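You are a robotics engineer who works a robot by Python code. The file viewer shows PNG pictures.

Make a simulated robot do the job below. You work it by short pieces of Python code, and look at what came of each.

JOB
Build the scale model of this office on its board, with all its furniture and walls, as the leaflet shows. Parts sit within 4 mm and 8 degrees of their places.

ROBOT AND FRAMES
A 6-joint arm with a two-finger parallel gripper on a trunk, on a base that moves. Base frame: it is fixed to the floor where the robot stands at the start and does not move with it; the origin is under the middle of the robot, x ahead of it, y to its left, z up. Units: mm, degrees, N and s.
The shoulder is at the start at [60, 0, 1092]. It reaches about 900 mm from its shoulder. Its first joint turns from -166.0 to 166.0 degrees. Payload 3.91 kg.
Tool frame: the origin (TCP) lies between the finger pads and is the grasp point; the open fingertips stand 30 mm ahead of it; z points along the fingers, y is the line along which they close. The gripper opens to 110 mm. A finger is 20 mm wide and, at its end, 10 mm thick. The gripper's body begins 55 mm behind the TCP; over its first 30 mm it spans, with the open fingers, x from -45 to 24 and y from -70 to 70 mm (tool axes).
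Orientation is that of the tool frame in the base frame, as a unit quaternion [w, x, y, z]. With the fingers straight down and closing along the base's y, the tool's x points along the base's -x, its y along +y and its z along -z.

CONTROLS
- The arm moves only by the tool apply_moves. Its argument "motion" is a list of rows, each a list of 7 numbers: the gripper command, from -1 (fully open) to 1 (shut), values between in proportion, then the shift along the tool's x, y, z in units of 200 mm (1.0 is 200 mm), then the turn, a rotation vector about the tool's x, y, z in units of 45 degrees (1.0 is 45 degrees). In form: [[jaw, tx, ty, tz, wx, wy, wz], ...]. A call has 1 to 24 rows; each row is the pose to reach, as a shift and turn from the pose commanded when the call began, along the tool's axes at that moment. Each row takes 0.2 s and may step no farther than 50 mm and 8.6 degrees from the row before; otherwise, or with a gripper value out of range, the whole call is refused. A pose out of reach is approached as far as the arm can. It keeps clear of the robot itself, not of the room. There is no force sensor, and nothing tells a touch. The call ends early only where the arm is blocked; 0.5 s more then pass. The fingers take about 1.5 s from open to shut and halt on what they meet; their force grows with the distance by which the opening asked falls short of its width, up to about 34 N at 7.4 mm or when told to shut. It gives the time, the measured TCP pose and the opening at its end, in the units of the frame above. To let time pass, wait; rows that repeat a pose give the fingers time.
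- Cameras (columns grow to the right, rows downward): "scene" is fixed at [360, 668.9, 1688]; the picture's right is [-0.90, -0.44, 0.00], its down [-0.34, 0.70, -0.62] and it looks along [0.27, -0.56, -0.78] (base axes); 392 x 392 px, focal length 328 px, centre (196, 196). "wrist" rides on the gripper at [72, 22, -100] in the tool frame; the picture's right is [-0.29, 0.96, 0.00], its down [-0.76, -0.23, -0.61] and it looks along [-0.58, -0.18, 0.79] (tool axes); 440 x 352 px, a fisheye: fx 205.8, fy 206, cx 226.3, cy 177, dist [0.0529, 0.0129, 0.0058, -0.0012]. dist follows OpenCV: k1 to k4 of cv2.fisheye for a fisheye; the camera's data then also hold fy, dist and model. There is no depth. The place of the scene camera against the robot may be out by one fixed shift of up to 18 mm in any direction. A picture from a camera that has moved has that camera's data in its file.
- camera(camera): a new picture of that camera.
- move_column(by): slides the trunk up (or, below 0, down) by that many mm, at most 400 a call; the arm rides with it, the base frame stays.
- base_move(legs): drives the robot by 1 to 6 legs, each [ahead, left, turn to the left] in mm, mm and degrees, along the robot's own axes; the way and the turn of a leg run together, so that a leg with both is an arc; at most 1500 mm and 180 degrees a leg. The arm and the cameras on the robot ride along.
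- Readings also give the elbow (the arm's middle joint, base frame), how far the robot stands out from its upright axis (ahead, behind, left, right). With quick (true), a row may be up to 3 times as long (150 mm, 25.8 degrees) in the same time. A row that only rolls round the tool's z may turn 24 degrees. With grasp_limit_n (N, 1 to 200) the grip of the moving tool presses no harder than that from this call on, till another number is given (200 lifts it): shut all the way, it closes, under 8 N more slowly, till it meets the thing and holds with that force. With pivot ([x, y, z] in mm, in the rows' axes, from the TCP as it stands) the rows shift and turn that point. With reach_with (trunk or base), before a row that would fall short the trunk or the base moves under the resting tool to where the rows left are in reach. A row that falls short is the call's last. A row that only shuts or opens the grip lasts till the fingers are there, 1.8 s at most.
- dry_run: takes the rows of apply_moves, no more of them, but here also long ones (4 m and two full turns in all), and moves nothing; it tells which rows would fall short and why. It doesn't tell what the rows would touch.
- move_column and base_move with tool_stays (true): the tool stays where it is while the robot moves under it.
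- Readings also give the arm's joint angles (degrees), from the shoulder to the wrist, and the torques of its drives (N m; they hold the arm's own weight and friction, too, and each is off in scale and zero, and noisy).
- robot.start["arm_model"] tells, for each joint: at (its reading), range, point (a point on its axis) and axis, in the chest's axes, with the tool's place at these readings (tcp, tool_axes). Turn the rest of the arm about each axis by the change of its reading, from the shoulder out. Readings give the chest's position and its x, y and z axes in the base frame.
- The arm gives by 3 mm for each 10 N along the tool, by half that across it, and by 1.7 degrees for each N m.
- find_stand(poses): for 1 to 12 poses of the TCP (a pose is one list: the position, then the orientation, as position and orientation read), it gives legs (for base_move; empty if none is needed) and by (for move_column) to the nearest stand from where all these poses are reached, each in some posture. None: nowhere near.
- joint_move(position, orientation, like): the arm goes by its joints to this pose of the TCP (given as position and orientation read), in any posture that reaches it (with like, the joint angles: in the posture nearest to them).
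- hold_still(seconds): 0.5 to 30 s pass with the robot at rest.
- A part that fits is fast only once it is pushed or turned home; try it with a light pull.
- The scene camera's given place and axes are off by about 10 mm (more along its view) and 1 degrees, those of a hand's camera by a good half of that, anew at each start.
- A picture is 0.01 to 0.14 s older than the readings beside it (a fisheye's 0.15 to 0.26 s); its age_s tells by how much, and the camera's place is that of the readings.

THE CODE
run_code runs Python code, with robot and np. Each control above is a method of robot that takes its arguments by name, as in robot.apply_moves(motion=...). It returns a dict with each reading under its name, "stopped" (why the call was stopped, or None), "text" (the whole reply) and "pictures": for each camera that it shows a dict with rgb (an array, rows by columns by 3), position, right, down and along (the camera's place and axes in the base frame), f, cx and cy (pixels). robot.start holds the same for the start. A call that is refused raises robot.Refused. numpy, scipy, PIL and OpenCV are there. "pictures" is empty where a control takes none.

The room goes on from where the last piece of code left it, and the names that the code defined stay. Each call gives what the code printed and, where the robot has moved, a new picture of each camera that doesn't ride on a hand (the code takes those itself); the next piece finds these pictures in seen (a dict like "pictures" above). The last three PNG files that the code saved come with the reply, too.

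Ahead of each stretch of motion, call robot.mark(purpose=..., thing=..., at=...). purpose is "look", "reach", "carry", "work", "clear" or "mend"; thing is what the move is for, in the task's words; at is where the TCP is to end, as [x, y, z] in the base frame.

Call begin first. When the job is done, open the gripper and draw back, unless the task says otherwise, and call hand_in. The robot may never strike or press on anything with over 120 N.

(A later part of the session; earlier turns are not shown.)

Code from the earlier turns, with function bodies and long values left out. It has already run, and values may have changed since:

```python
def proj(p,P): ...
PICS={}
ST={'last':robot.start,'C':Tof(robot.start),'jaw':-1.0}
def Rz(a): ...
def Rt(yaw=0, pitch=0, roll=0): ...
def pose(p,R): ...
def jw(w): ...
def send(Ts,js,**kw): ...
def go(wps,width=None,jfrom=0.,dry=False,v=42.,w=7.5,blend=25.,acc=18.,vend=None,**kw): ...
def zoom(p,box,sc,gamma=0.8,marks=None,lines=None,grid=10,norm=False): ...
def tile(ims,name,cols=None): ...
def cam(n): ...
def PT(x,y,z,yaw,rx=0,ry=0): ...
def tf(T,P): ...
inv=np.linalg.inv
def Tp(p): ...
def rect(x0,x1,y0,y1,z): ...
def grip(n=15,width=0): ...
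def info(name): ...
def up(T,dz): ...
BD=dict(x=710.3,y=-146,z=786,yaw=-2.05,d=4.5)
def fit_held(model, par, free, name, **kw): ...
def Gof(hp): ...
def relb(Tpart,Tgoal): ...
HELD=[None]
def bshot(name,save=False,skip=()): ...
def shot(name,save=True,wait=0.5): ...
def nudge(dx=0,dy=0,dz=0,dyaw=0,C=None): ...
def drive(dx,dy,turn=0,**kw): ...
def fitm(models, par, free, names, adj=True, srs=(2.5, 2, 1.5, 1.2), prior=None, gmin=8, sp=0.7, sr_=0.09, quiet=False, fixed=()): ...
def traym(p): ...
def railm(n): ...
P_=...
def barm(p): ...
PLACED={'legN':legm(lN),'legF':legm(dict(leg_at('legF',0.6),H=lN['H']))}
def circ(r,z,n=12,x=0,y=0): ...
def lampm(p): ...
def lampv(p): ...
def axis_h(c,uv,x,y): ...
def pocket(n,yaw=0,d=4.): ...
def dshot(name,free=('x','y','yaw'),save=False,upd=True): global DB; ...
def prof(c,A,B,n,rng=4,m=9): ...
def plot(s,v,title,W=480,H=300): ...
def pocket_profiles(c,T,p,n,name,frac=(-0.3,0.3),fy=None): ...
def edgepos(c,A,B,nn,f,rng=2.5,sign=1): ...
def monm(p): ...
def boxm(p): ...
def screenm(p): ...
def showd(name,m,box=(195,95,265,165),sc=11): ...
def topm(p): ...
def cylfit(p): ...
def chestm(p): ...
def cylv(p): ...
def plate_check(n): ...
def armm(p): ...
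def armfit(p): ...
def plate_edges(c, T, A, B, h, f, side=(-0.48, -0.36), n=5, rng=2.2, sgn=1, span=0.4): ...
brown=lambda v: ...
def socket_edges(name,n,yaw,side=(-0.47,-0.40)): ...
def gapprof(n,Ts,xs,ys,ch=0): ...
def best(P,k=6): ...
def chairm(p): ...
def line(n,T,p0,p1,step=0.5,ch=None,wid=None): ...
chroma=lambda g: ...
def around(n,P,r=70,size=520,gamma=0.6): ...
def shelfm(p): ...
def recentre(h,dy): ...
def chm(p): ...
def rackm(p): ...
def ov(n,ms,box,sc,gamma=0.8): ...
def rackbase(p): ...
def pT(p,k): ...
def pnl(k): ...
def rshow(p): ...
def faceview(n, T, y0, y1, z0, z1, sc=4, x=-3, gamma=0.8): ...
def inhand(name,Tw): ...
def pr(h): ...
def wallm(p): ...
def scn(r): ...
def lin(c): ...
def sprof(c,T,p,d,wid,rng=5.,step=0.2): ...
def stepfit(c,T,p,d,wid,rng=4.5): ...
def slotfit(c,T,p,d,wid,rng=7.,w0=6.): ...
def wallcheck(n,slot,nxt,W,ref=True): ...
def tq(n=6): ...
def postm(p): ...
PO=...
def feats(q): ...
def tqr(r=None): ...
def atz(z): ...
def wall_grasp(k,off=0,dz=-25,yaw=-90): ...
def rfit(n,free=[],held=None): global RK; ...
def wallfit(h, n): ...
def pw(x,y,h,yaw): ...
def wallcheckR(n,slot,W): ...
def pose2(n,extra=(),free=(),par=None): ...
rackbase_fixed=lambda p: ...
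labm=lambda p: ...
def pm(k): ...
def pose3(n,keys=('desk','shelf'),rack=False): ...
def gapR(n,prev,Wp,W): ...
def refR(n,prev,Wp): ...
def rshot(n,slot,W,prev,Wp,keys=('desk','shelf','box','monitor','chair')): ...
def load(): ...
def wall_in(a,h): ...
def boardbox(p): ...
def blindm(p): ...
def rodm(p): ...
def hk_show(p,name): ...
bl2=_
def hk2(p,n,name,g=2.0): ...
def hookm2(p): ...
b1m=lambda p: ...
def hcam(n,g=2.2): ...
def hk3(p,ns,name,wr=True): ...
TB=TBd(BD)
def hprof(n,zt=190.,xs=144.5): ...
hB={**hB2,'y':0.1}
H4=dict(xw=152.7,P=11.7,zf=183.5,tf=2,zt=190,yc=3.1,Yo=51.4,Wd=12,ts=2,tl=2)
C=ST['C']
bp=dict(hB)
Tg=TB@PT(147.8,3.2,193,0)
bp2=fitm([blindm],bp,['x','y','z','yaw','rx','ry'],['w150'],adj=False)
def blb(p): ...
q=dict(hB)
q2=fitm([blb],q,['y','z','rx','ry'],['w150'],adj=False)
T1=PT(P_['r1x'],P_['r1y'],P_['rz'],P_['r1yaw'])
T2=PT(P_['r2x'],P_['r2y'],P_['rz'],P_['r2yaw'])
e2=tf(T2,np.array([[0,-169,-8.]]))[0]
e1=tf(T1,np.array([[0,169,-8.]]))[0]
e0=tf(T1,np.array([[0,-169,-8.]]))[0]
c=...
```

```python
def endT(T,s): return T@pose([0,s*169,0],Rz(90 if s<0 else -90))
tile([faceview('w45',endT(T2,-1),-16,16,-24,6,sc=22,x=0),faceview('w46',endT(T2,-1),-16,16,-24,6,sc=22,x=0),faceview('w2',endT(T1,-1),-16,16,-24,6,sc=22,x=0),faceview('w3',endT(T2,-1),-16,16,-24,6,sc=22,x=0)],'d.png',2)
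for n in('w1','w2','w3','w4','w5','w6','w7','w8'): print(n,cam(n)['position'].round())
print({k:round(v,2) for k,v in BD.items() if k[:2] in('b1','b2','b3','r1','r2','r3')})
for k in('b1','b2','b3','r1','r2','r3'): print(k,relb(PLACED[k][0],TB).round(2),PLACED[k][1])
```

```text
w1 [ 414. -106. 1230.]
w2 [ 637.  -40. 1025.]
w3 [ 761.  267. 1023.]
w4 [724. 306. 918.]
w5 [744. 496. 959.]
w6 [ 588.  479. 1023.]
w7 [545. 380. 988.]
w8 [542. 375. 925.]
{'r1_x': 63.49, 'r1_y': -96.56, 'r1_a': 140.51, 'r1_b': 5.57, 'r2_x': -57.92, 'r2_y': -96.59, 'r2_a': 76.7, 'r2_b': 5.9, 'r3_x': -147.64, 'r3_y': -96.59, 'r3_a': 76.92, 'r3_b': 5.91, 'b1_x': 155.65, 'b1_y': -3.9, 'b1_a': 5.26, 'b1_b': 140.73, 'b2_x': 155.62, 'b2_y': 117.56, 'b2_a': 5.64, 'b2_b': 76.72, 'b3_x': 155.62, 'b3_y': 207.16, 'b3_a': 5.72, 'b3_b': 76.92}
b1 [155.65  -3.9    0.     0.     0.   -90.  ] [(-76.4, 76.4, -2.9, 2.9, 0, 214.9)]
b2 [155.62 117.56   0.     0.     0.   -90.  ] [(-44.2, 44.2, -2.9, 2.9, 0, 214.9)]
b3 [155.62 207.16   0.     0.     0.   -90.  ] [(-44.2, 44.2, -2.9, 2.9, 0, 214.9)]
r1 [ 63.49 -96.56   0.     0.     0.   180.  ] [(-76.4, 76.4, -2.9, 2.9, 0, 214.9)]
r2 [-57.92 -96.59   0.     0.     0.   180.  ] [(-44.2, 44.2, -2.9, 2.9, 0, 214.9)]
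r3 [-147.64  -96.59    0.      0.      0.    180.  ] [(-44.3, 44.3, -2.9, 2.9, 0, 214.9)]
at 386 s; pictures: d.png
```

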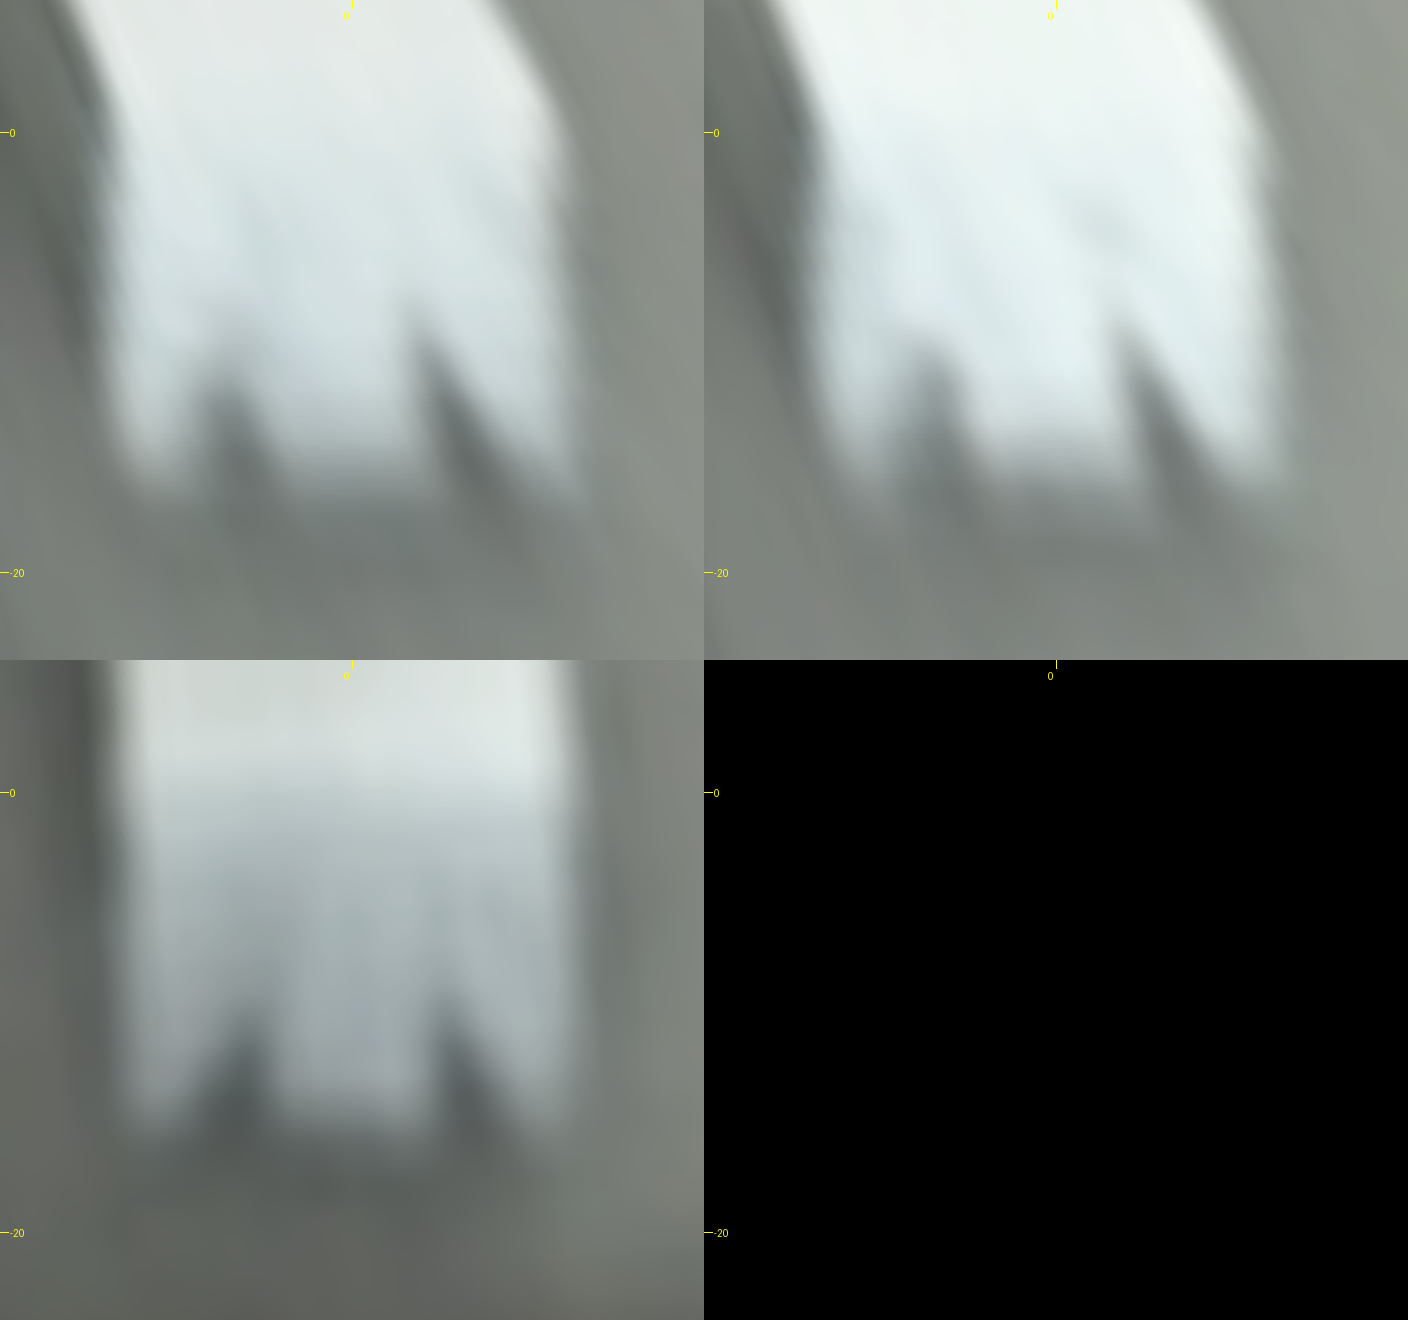

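```python
PLACED['blind']=blb({**q2,'x':148.0,'z':193.7})
robot.mark(purpose='reach',thing='top rail',at=[678,332,799])
drive(2,60)
p=bshot('w151',save=True,skip=('legN','legF'));tqr()
pose3('w151',keys=('desk','chest','b1','b2','r1'))
```

```text
base None [139.0, 11.4, 0.2] [139.8, 10.1, 1150.7] [1.0, -0.0005, -0.0013] [812.0, -89.9, 1036.5]
w151 fused-cmd [-0.13  0.   -0.59] [ 0.08 -0.03 -0.  ]
  board says [ 0.01  0.44  0.23  0.03  0.   -0.  ]
   j1 0.30 j2 0.26 j4 0.06 j5 -0.08 j6 0.02
 res 0.32
   w151 754 [ 1.02  1.31  0.16 -0.15 -0.01 -0.06]
at 388 s; pictures: scene, w151.png
```

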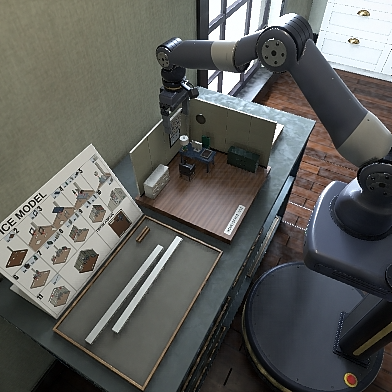

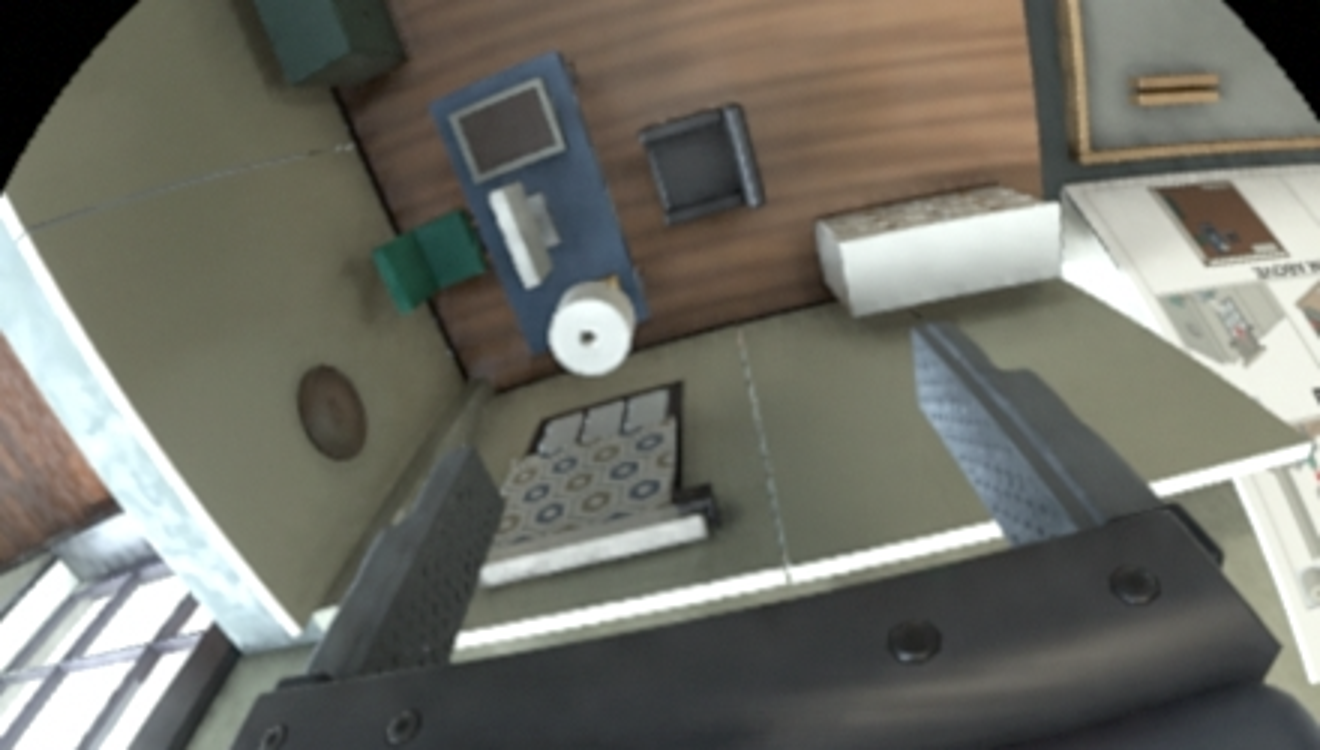

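```python
pl={n:PICS[n]['placed'] for n in('w150','w151')}
for n in pl: PICS[n]['placed']={}
q3=fitm([blb],{**q2,'z':193.7},['x','y','z','rx','ry','yaw'],['w150','w151'],adj=False)
for n in pl: PICS[n]['placed']=pl[n]
def seam(n,y,zs,x=152.75,ax=1):
    c=cam(n);out=[]
    for z in zs:
        p=[x,y,z] if ax==1 else [y,x,z];d=[0,1,0] if ax==1 else [1,0,0]
        s,g=sprof(c,TB,p,d,[0,0,12],rng=4);g=g.mean(1);g=g-np.linspace(g[:4].mean(),g[-4:].mean(),len(g));w=g**2;out.append(round(y+float((s*w).sum()/w.sum()),2))
    return out
for n in('w146','w147','w148','w150','w151'):
    c=cam(n)
    print(n,'seam12',seam(n,72.9,(30,60,140,170,195)),'seam23',seam(n,162.4,(120,150,180)))
c=cam('w151');print('left end',[round(251.4+stepfit(c,TB,[152.75,251.4,z],[0,1,0],[0,0,8],7),2) for z in(100,130,160,195)])
for n in('w146','w150'):
    c=cam(n);print(n,'right end',round(-80.3+stepfit(c,TB,[155,-80.3,214.9],[0,1,0],[1.2,0,0],3),2))
print(best(tf(TB,np.array([[155.6,251.4,214.9]]))[0],8));print(best(tf(TB,np.array([[155.6,-80.3,214.9]]))[0],8));print(best(tf(TB,np.array([[139.9,-96.6,214.9]]))[0],8));print(best(tf(TB,np.array([[-192,-96.6,214.9]]))[0],8))
```

```text
x=150.47(0.40) y=4.06(0.18) z=190.31(0.55) rx=0.23(0.24) ry=-0.30(0.20) yaw=0.28(0.22) res 0.21
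   w150 182 
   w151 146 
w146 seam12 [73.1, 72.77, 72.45, 71.1, 70.51] seam23 [162.42, 161.96, 161.99]
w147 seam12 [72.24, 72.94, 73.18, 70.98, 70.99] seam23 [162.73, 162.59, 162.54]
w148 seam12 [72.1, 72.15, 73.01, 72.86, 72.17] seam23 [161.73, 161.8, 161.97]
w150 seam12 [74.02, 73.68, 74.0, 73.78, 73.89] seam23 [162.38, 162.23, 161.98]
w151 seam12 [73.22, 73.7, 73.72, 73.9, 73.9] seam23 [163.06, 163.15, 163.08]
left end [np.float64(252.0), np.float64(251.68), np.float64(252.03), np.float64(252.16)]
w146 right end -80.54
w150 right end -80.23
[(77, 'w120', [204.0, 110.0], [891.0, 122.0, 1076.0]), (91, 'w119', [210.0, 94.0], [889.0, 120.0, 1091.0]), (102, 'w118', [209.0, 92.0], [891.0, 121.0, 1101.0]), (104, 'w117', [209.0, 93.0], [892.0, 122.0, 1103.0]), (109, 'w116', [207.0, 90.0], [893.0, 122.0, 1108.0])]
[(89, 'w126', [137.0, 56.0], [856.0, -267.0, 1085.0]), (113, 'w125', [156.0, 50.0], [856.0, -267.0, 1110.0]), (120, 'w124', [161.0, 47.0], [855.0, -267.0, 1117.0]), (165, 'w149', [131.0, 199.0], [789.0, -129.0, 1109.0]), (168, 'w148', [132.0, 195.0], [790.0, -128.0, 1114.0]), (173, 'w147', [135.0, 196.0], [785.0, -127.0, 1116.0]), (203, 'w150', [162.0, 211.0], [748.0, -127.0, 1134.0])]
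[(84, 'w126', [189.0, 77.0], [856.0, -267.0, 1085.0]), (109, 'w125', [197.0, 68.0], [856.0, -267.0, 1110.0]), (116, 'w124', [200.0, 63.0], [855.0, -267.0, 1117.0]), (169, 'w149', [104.0, 188.0], [789.0, -129.0, 1109.0]), (172, 'w148', [106.0, 184.0], [790.0, -128.0, 1114.0]), (176, 'w147', [109.0, 185.0], [785.0, -127.0, 1116.0]), (201, 'w146', [140.0, 209.0], [745.0, -127.0, 1128.0]), (203, 'w150', [140.0, 203.0], [748.0, -127.0, 1134.0])]
[(152, 'w137', [246.0, 212.0], [627.0, -259.0, 1104.0]), (210, 'w91', [202.0, 184.0], [584.0, -120.0, 1164.0]), (280, 'w1', [155.0, 151.0], [414.0, -106.0, 1230.0]), (320, 'w0', [288.0, 194.0], [290.0, -264.0, 1229.0])]
at 388 s; pictures: none, as the robot has not moved
```

```python
g1=tf(T1,np.array([[0,-17,0.]]))[0];print(g1)
go([pose([745,130,985],Rt(45)),pose([g1[0],g1[1]-10,880],Rt(87.65)),pose([g1[0],g1[1],845],Rt(87.65))],width=28)
p=shot('w152');info('w152')
PICS['w152']['held']=None;PICS['w152']['placed']={}
_=fitm([traym,railm('r1'),railm('r2')],P_,[],['w152'],sp=1.5);print(PICS['w152']['Tb'][:3,3])
```

```text
[678.02 331.95 781.51]
t 392.0 pos [678.6, 331.1, 844.5] err [ 0.58 -0.85 -0.5 ] rot [-0.16  0.17  0.08] w 35.7 stop None 
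   q [-33.8, 72.4, 0.0, 57.4, 0.0, 50.3, -54.0] tq [0.12, -22.69, -0.31, -5.01, -0.13, -0.08, 0.01] chest [141.1, 12.1, 1150.6]
w152 fused-cmd [ 0.35 -0.37 -1.13] [-0.07 -0.08  0.1 ]
 res 0.08
   w152 543 [ 0.64  0.94  0.71  0.   -0.08  0.08]
[679.02 332.52 844.59]
at 393 s; pictures: scene, w152.png
```

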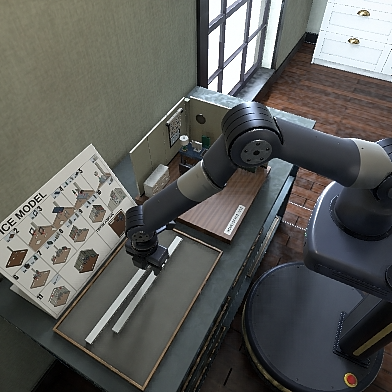

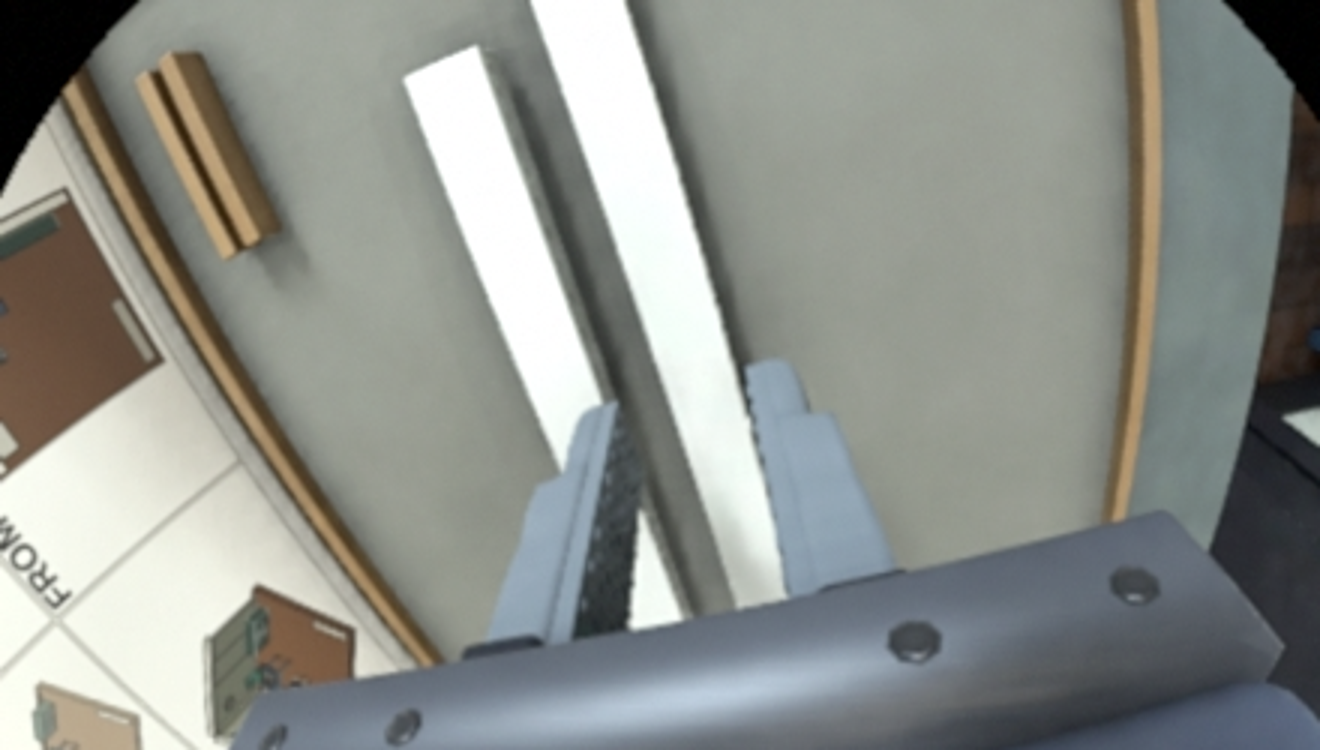

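```python
print(ST['last']['width'])
def holdm(p):
    T=PT(p['hx'],p['hy'],p['hz'],p['hyaw']);a,b,g,h=p['ha']/2,p['hb']/2,p['hg']/2,p['hz']-765.5
    return T,[(-a,-g,-b,b,-h,0),(g,a,-b,b,-h,0)],rect(-a,-g,-b,b,0)+rect(g,a,-b,b,0) if isinstance(rect(0,1,0,1,0),list) else np.r_[rect(-a,-g,-b,b,0),rect(g,a,-b,b,0)]
PR={**PO,**P_,'hx':786.8,'hy':220.5,'hz':778,'hyaw':-2.6,'ha':15,'hb':57,'hg':3}
PICS['w145']['held']=(Gof(hB),blindm(hB)[1]);PICS['w145']['placed']={}
tile([ov('w152',[holdm(PR),railm('r2')(PR)],(30,0,200,100),8),ov('w145',[holdm(PR),railm('r2')(PR),railm('r1')(PR)],(130,0,300,120),8)],'c.png',1)
```

```text
27.8
at 393 s; pictures: c.png
```

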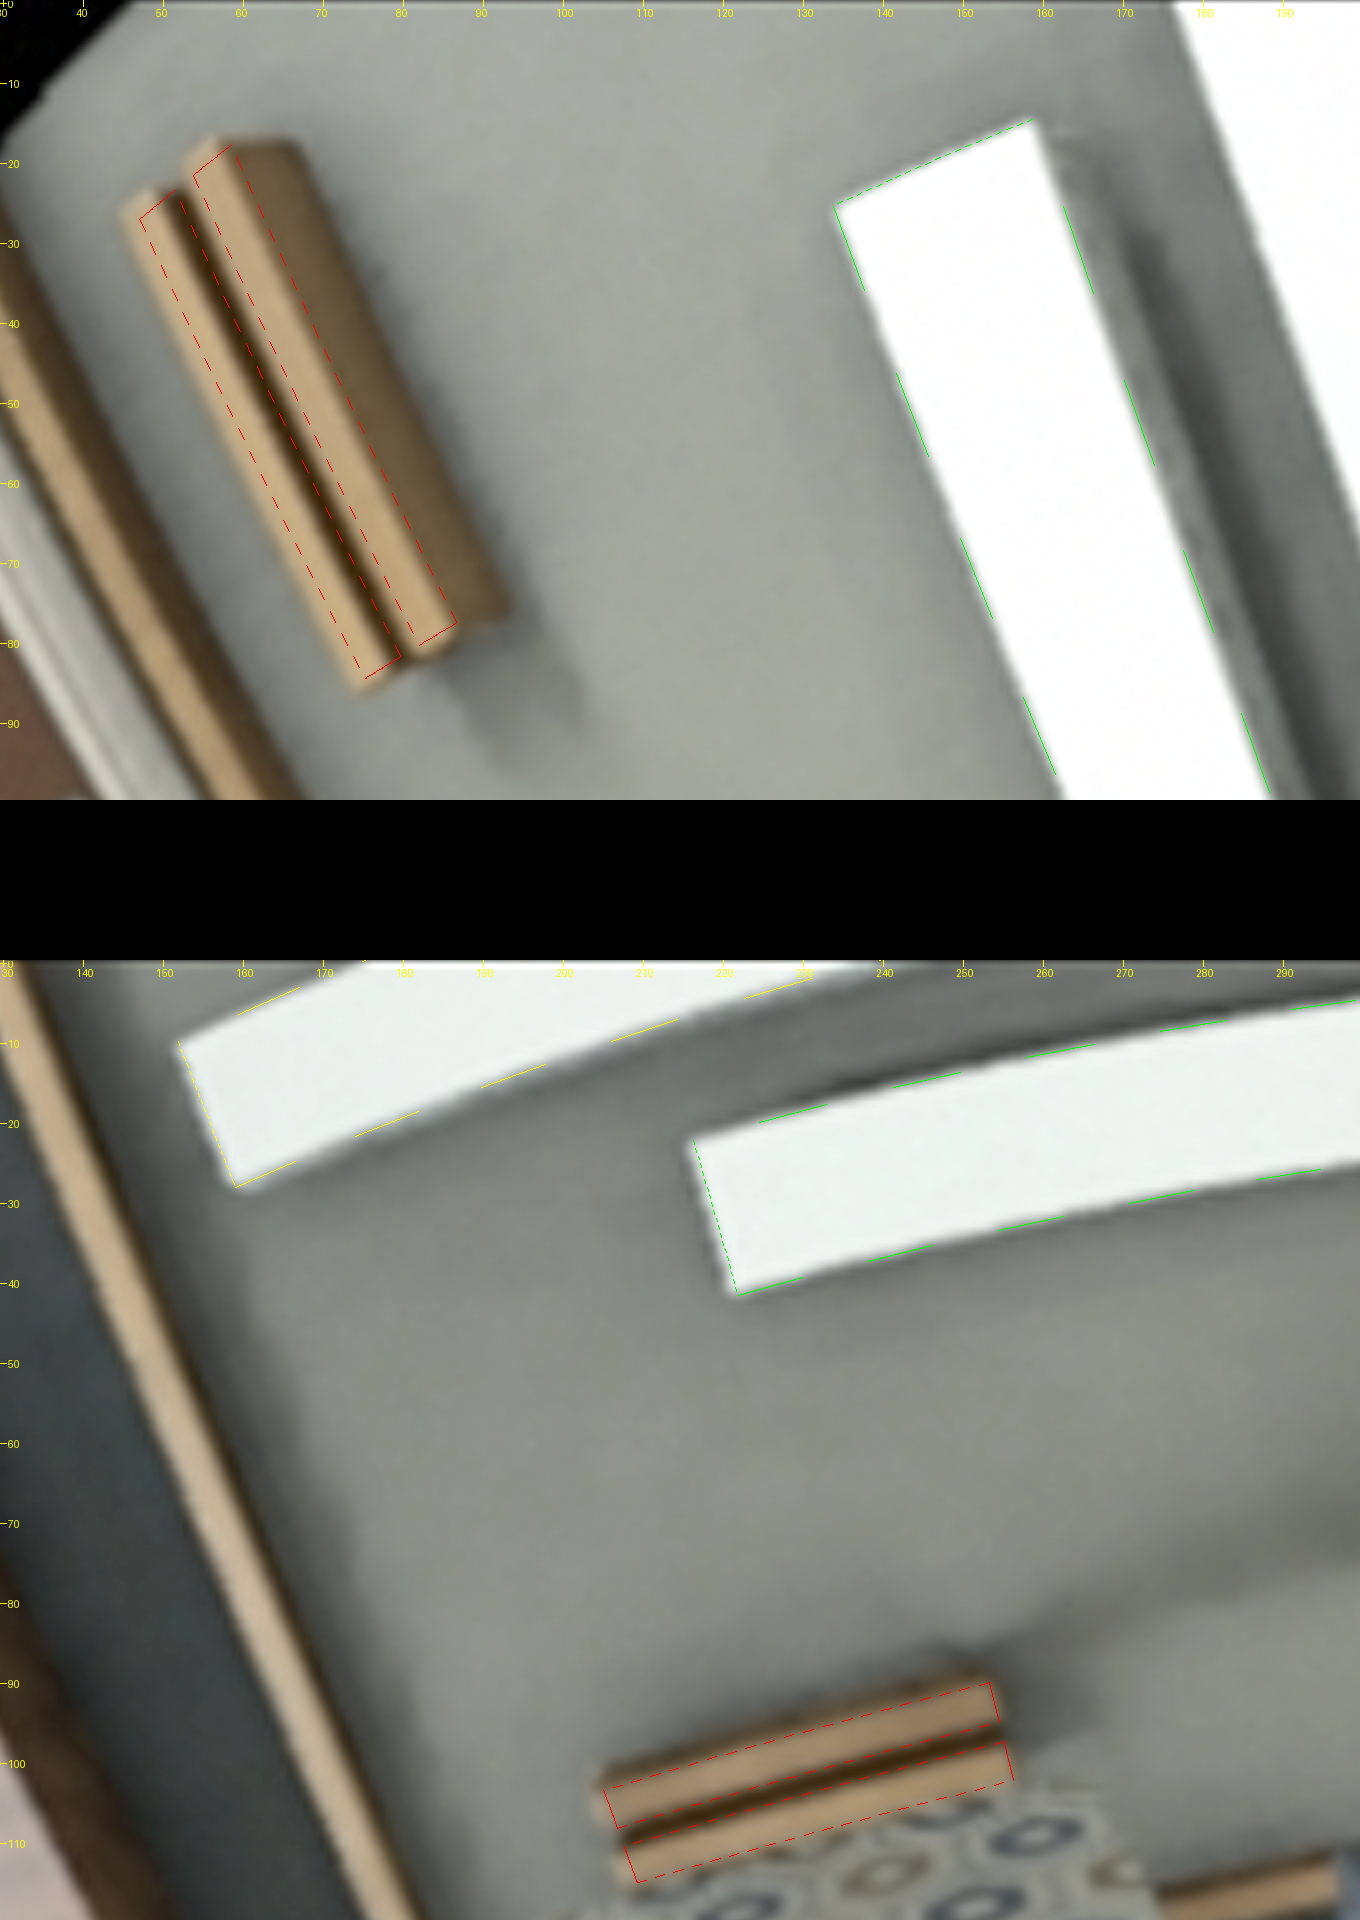

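```python
fe1=tf(T1,np.array([[0,169,0.]]))[0];fe2=tf(T2,np.array([[0,169,0.]]))[0]
print([(b[0],b[1]) for b in best(fe1,10)]);print([(b[0],b[1]) for b in best(fe2,10)])
PR.update(hz=779,hb=58.5,hx=787)
for n in('w141','w142','w143'): PICS[n]['placed']={'bl':(Tp(bl2),blindm(bl2)[1])}
ns=['w141','w142','w143','w145','w152','w5','w6','w44','w63']
bak={n:PICS[n]['Tb'].copy() for n in ns}
PR2=fitm([traym,railm('r1'),railm('r2'),holdm],PR,['r1x','r1y','r1yaw','r1L','r2x','r2y','r2yaw','r2L','rW','rz','hx','hy','hz','hyaw','ha','hb','hg'],ns,srs=(2.5,1.5,1.2),sp=1.0)
```

```text
[(163, 'w36'), (164, 'w35'), (196, 'w72'), (197, 'w71'), (208, 'w34'), (213, 'w78'), (213, 'w79'), (241, 'w70'), (251, 'w77'), (263, 'w6')]
[(149, 'w64'), (150, 'w65'), (209, 'w72'), (210, 'w71'), (215, 'w36'), (216, 'w35'), (217, 'w63'), (252, 'w34'), (252, 'w70'), (294, 'w77')]
r1x=678.75(0.11) r1y=349.11(0.11) r1yaw=-2.41(0.04) r1L=338.26(0.26) r2x=721.30(0.13) r2y=403.61(0.11) r2yaw=-4.05(0.04) r2L=338.55(0.25) rW=20.20(0.06) rz=781.83(0.31) hx=786.80(0.22) hy=220.34(0.18) hz=780.22(0.39) hyaw=-2.62(0.17) ha=15.58(0.15) hb=59.61(0.30) hg=3.99(0.14) res 0.09
   w141 510 [ 0.72  0.7   0.32  0.01 -0.02  0.  ]
   w142 430 [-0.89  0.19  0.44 -0.01  0.04  0.04]
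   w143 415 [0.29 0.07 1.1  0.01 0.02 0.04]
   w145 540 [0.23 0.92 1.18 0.   0.01 0.02]
   w152 674 [ 0.68  0.95  0.73  0.02 -0.07  0.06]
   w5 173 [-0.8   0.04 -0.1  -0.01  0.01 -0.  ]
   w6 677 [ 2.2   0.41  1.34 -0.03 -0.03  0.02]
   w44 536 [ 1.53  0.04  0.41  0.06 -0.03  0.02]
   w63 744 [ 0.47  0.99  1.08 -0.   -0.02  0.04]
at 393 s; pictures: none, as the robot has not moved
```

```python
PR=PR2;P_.update({k:PR[k] for k in P_})
T1=PT(P_['r1x'],P_['r1y'],P_['rz'],P_['r1yaw']);T2=PT(P_['r2x'],P_['r2y'],P_['rz'],P_['r2yaw'])
C=ST['C'];go(pose([677.3,331.9,800.6],Rt(87.5)),v=28,acc=12)
p=shot('w153');info('w153');tqr()
PICS['w153']['held']=None;PICS['w153']['placed']={}
_=fitm([traym,railm('r1'),railm('r2'),holdm],PR,[],['w153'],sp=1.5);print(PICS['w153']['Tb'][:3,3]);pr(inhand('w153',T1))
```

```text
t 394.1 pos [677.3, 332.3, 800.4] err [ 0.   0.4 -0.2] rot [0.   0.   0.23] w 27.8 stop None 
   q [-33.9, 77.7, 0.0, 55.1, -0.1, 47.2, -53.8] tq [0.43, -22.96, -0.31, -4.9, -0.04, -0.04, -0.07] chest [141.1, 12.2, 1150.6]
w153 fused-cmd [ 0.25  1.05 -0.03] [-0.04 -0.    0.26]
   j1 0.19 j2 0.01 j4 -0.14 j5 -0.09 j6 -0.01
 res 0.16
   w153 537 [ 0.94 -0.33  0.55 -0.1  -0.09  0.1 ]
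[678.49 332.63 801.12]
{'x': 16.53, 'y': 0.39, 'z': -19.25, 'yaw': -90.27, 'rx': 0.14, 'ry': 0.1}
at 395 s; pictures: scene, w153.png
```

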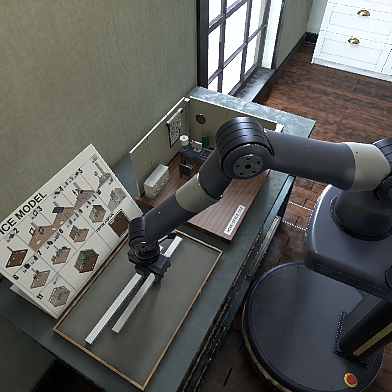

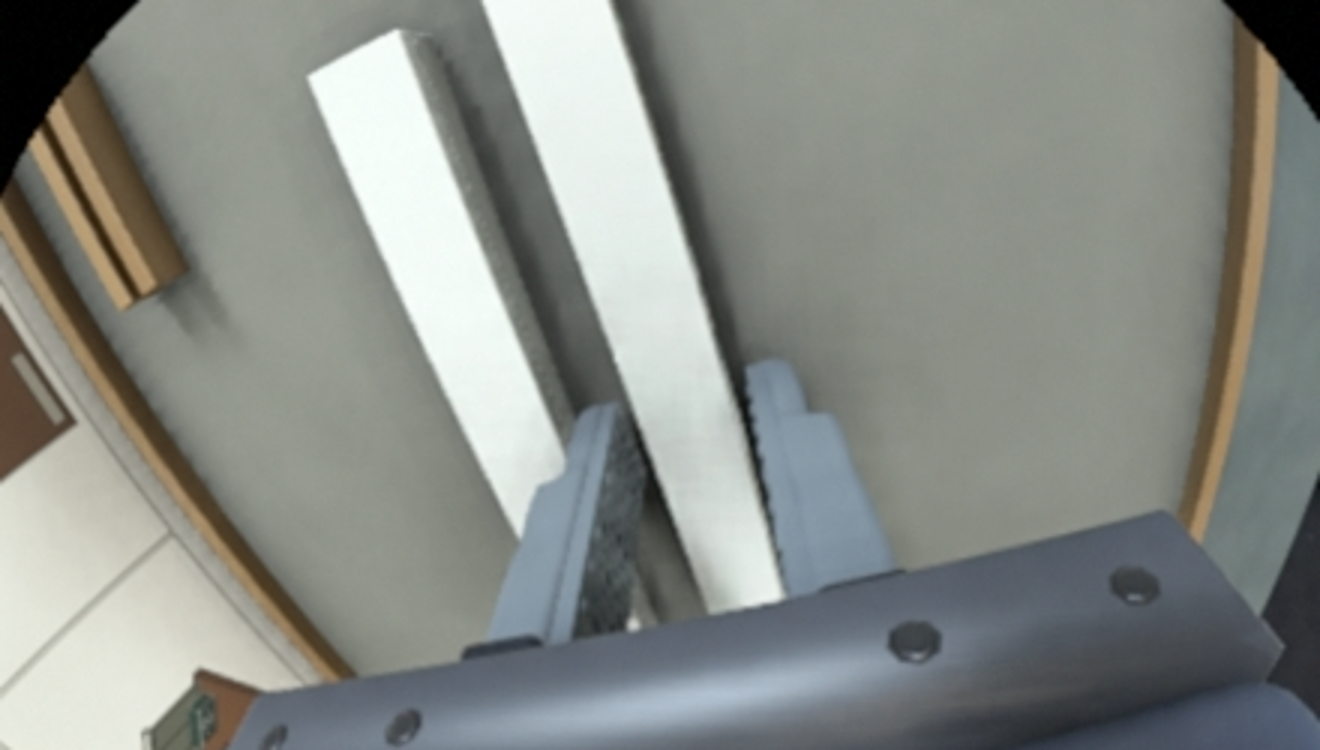

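```python
grip(30)
p=shot('w154',save=False);info('w154');tqr()
PICS['w154']['held']=None;PICS['w154']['placed']={}
PRg=fitm([traym,railm('r1'),railm('r2'),holdm],PR,['r1x','r1yaw'],['w154'],sp=1.5);print(PICS['w154']['Tb'][:3,3])
T1g=PT(PRg['r1x'],PRg['r1y'],PRg['rz'],PRg['r1yaw']);hR=inhand('w154',T1g);pr(hR)
tile([ov('w154',[holdm(PR),railm('r2')(PR),railm('r1')(PRg)],(0,0,280,210),6)],'d.png',1)
```

```text
t 395.4 pos [677.5, 332.1, 800.4] err [ 0.2  0.2 -0.2] rot [-0.16  0.17 -0.25] w 19.2 stop None 
   q [-33.9, 77.8, 0.0, 54.9, -0.1, 47.4, -53.4] tq [-0.02, -22.93, -0.37, -4.93, -0.19, 0.03, -0.02] chest [141.1, 12.2, 1150.6]
w154 fused-cmd [ 0.21  0.41 -0.22] [-0.15  0.15 -0.2 ]
   j1 0.25 j2 0.09 j4 -0.01 j5 -0.05 j6 0.01
r1x=679.18(0.18) r1yaw=-2.37(0.13) res 0.17
   w154 528 [ 1.08  0.21  0.82 -0.09 -0.14  0.07]
[678.59 332.52 801.19]
{'x': 16.68, 'y': 0.18, 'z': -19.29, 'yaw': -89.74, 'rx': 0.24, 'ry': 0.01}
at 396 s; pictures: scene, d.png
```

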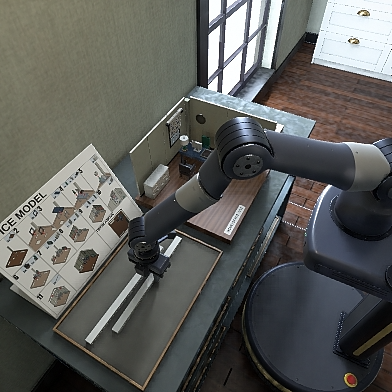

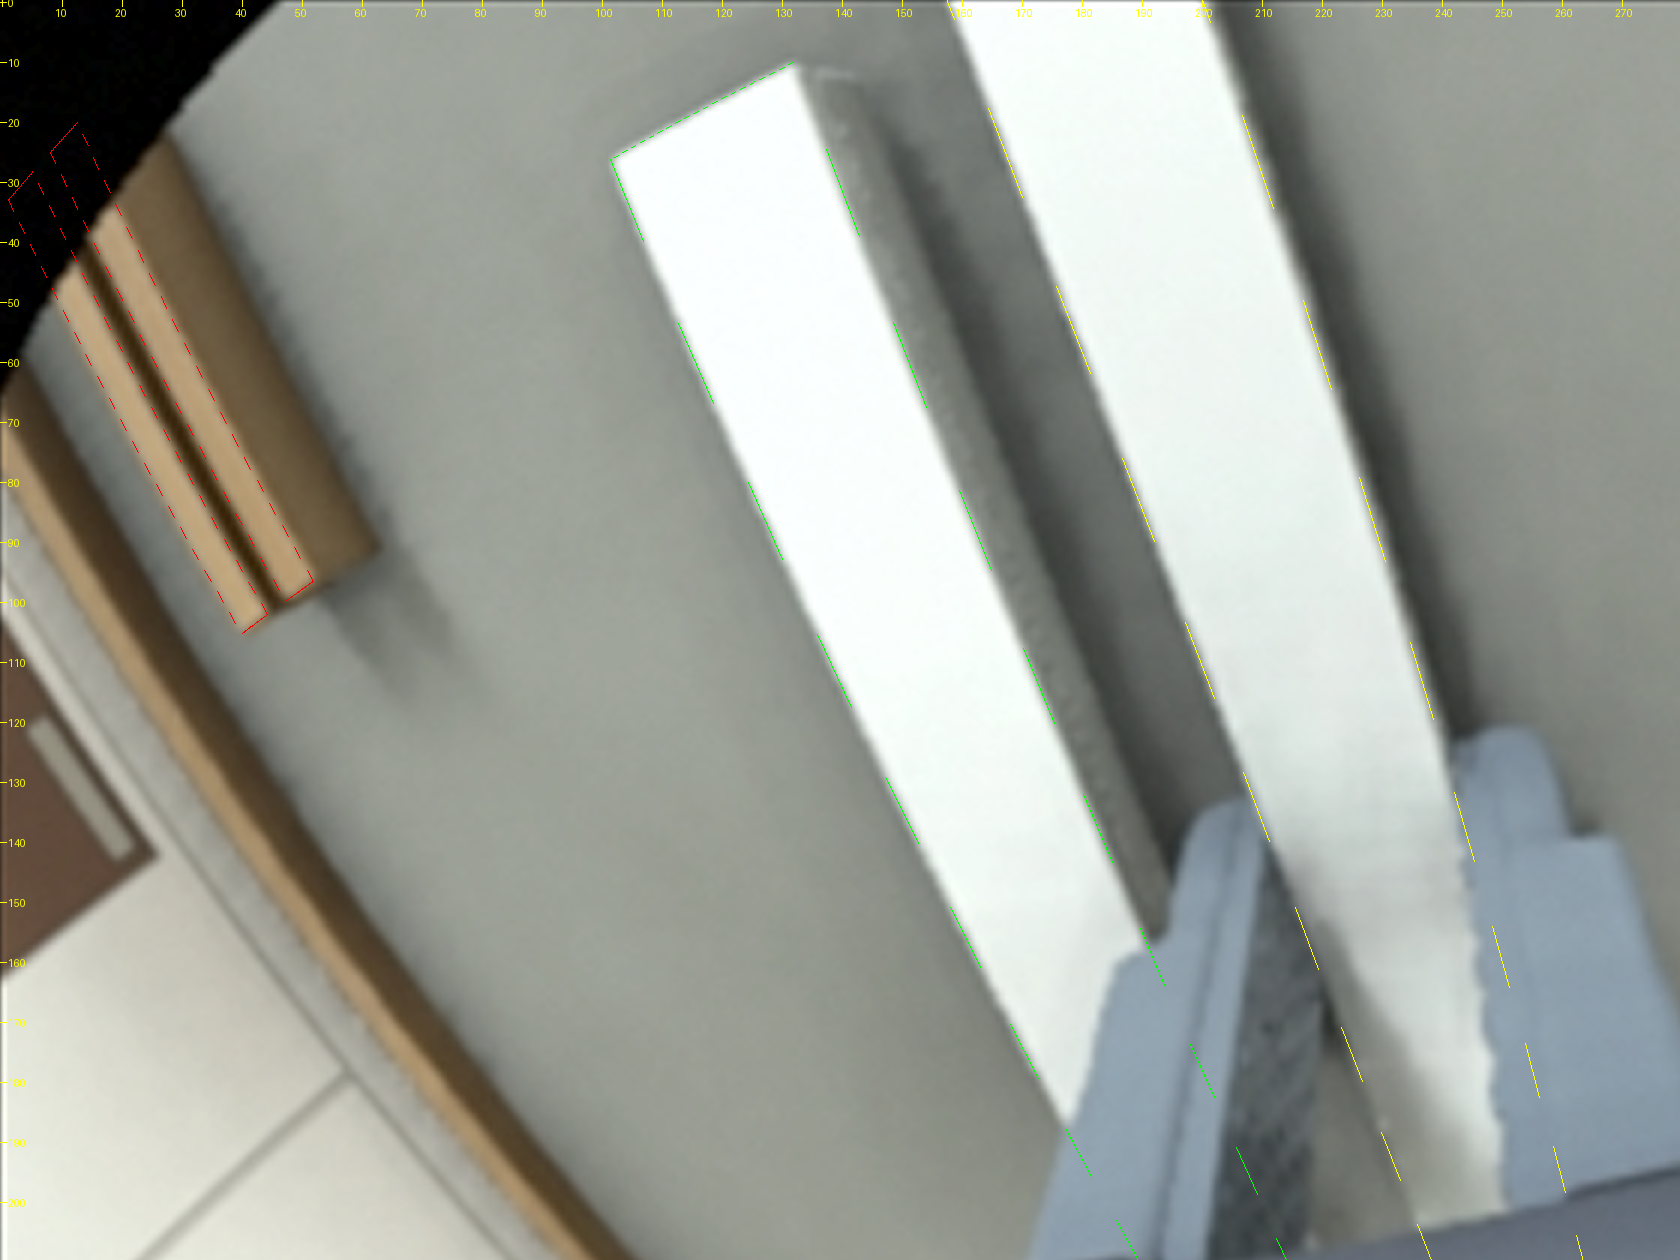

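```python
hR={**hR,'x':16.6,'W':20.2,'L':338.3,'H':16}
def railb(p): return Tp(p),[(-p['W']/2,p['W']/2,-p['L']/2,p['L']/2,-p['H'],0)]
G=Gof(hR);HELD[0]=(G,railb(hR)[1])
goalR=TB@PT(155.63,85.55,218.9,0)
Cg=goalR@inv(G);print(Cg[:3,3])
robot.mark(purpose='carry',thing='top rail',at=list(Cg[:3,3].round()))
C=ST['C'];Ch=up(Cg,23)
wps=[up(C,70),pose([745,150,1035],Ch[:3,:3]),pose(Ch[:3,3]+[-25,25,12],Ch[:3,:3]),Ch]
go(wps,dry=True)
go(wps,v=36,acc=12,blend=20)
p=bshot('w155',save=True,skip=('legN','legF'));tqr()
pose3('w155',keys=('desk','chest','arm','b1','b2','b3'))
print(relb(PICS['w155']['Tb']@G,goalR))
```

```text
[ 868.31  -82.35 1026.46]
16 rows every row is in reach
t 400.8 pos [868.3, -83.3, 1049.3] err [-0.01 -0.95 -0.16] rot [ 0.08  0.16 -0.04] w 19.2 stop None 
   q [8.0, 72.8, 0.0, 17.5, -0.1, 89.7, -95.8] tq [0.18, -25.47, -0.26, -7.65, -0.09, -0.03, -0.04] chest [140.2, 10.7, 1150.2]
w155 fused-cmd [ 0.48 -0.18 -0.64] [ 0.16  0.15 -0.04]
  board says [ 1.17  0.11 -0.14  0.02 -0.11  0.  ]
   j1 0.25 j2 0.23 j4 -0.21 j5 -0.10 j6 0.00
 res 0.24
   w155 385 [ 1.08 -0.39 -0.41 -0.03 -0.06 -0.05]
[ 1.58 -0.47 21.98  0.13  0.09 -0.09]
at 401 s; pictures: scene, w155.png
```

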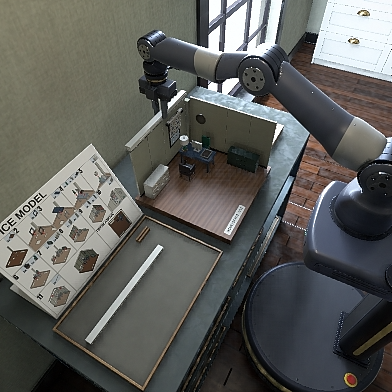

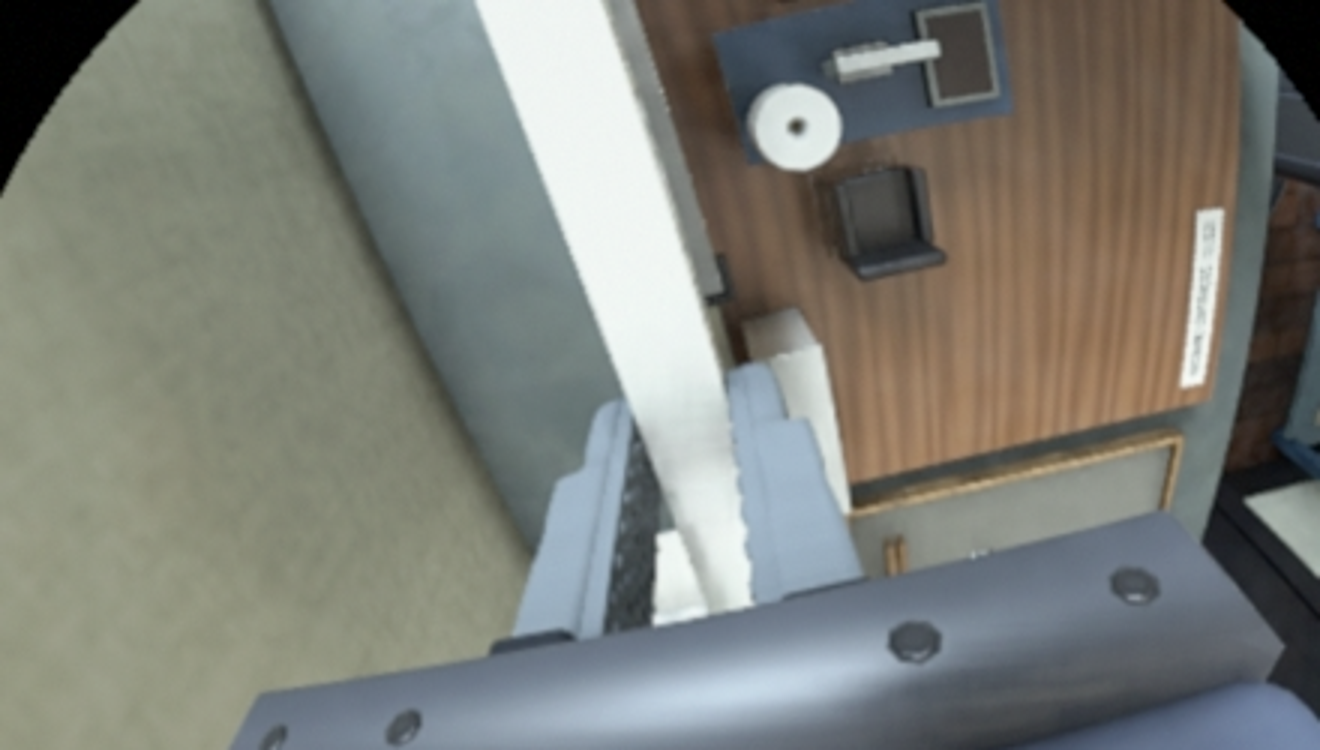

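```python
c=cam('w155');print(tf(inv(TB),c['position'][None]))
def railtop(p): return Tp(p),[],[[[-p['W']/2,-110,0],[-p['W']/2,-25,0]],[[p['W']/2,-110,0],[p['W']/2,-32,0]]]
for n in('w154','w155'):
    h_,_c=fit_held(railtop,hR,['y','yaw','W'],n)
print('hook outer edge w155',[round(54.8+stepfit(c,TB,[142,54.8,z],[0,1,0],[0.7,0,0],3),2) for z in(192,)])
line(c,TB,[142,36,192],[142,62,192],0.5,wid=[0.6,0,0])
line(c,TB,[147,42,193.5],[147,62,193.5],0.5,wid=[1,0,0])
for n in('w150','w151'):
    c2=cam(n);print(n,'hook outer',round(54.8+stepfit(c2,TB,[141,54.8,185.5],[0,1,0],[0,0,2],3),2),'rod end',round(51+stepfit(c2,TB,[148,51,193.5],[0,1,0],[2,0,0],3),2))
H5={**H4,'zt':192}
tile([ov('w155',[hookm2(H5),PLACED['blind'],PLACED['shade'],PLACED['desk'],PLACED['chest']],(210,0,350,150),10)],'c.png',1)
```

```text
[[139.55   4.76 357.54]]
y=0.15(0.15) yaw=-89.77(0.11) W=20.08(0.08) n [172] res 0.09327930889858203
y=0.19(0.15) yaw=-89.79(0.11) W=20.16(0.09) n [165] res 0.09303082250007186
hook outer edge w155 [np.float64(55.02)]
36.0:72 36.5:72 37.0:72 37.5:72 38.0:73 38.5:73 39.0:73 39.5:73 40.0:73 40.5:72 41.0:65 41.5:57 42.0:48 42.5:43 43.0:44 43.5:45 44.0:45 44.5:43 45.0:43 45.5:45 46.0:45 46.5:46 47.0:46 47.5:46 48.0:44 48.5:43 49.0:43 49.5:44 50.0:44 50.5:43 51.0:41 51.5:38 52.0:34 52.5:31 53.0:32 53.5:34 54.0:35 54.5:36 55.0:38 55.5:41 56.0:43 56.5:44 57.0:42 57.5:42 58.0:41 58.5:39 59.0:38 59.5:37 60.0:35 60.5:33 61.0:32 61.5:30 62.0:29
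42.0:102 42.5:103 43.0:104 43.5:104 44.0:103 44.5:102 45.0:103 45.5:104 46.0:105 46.5:106 47.0:106 47.5:106 48.0:106 48.5:106 49.0:106 49.5:106 50.0:105 50.5:99 51.0:87 51.5:69 52.0:48 52.5:38 53.0:38 53.5:40 54.0:44 54.5:56 55.0:72 55.5:84 56.0:90 56.5:93 57.0:93 57.5:93 58.0:92 58.5:91 59.0:89 59.5:88 60.0:87 60.5:86 61.0:85 61.5:85 62.0:84
w150 hook outer 55.28 rod end 50.65
w151 hook outer 56.28 rod end 50.87
at 401 s; pictures: c.png
```

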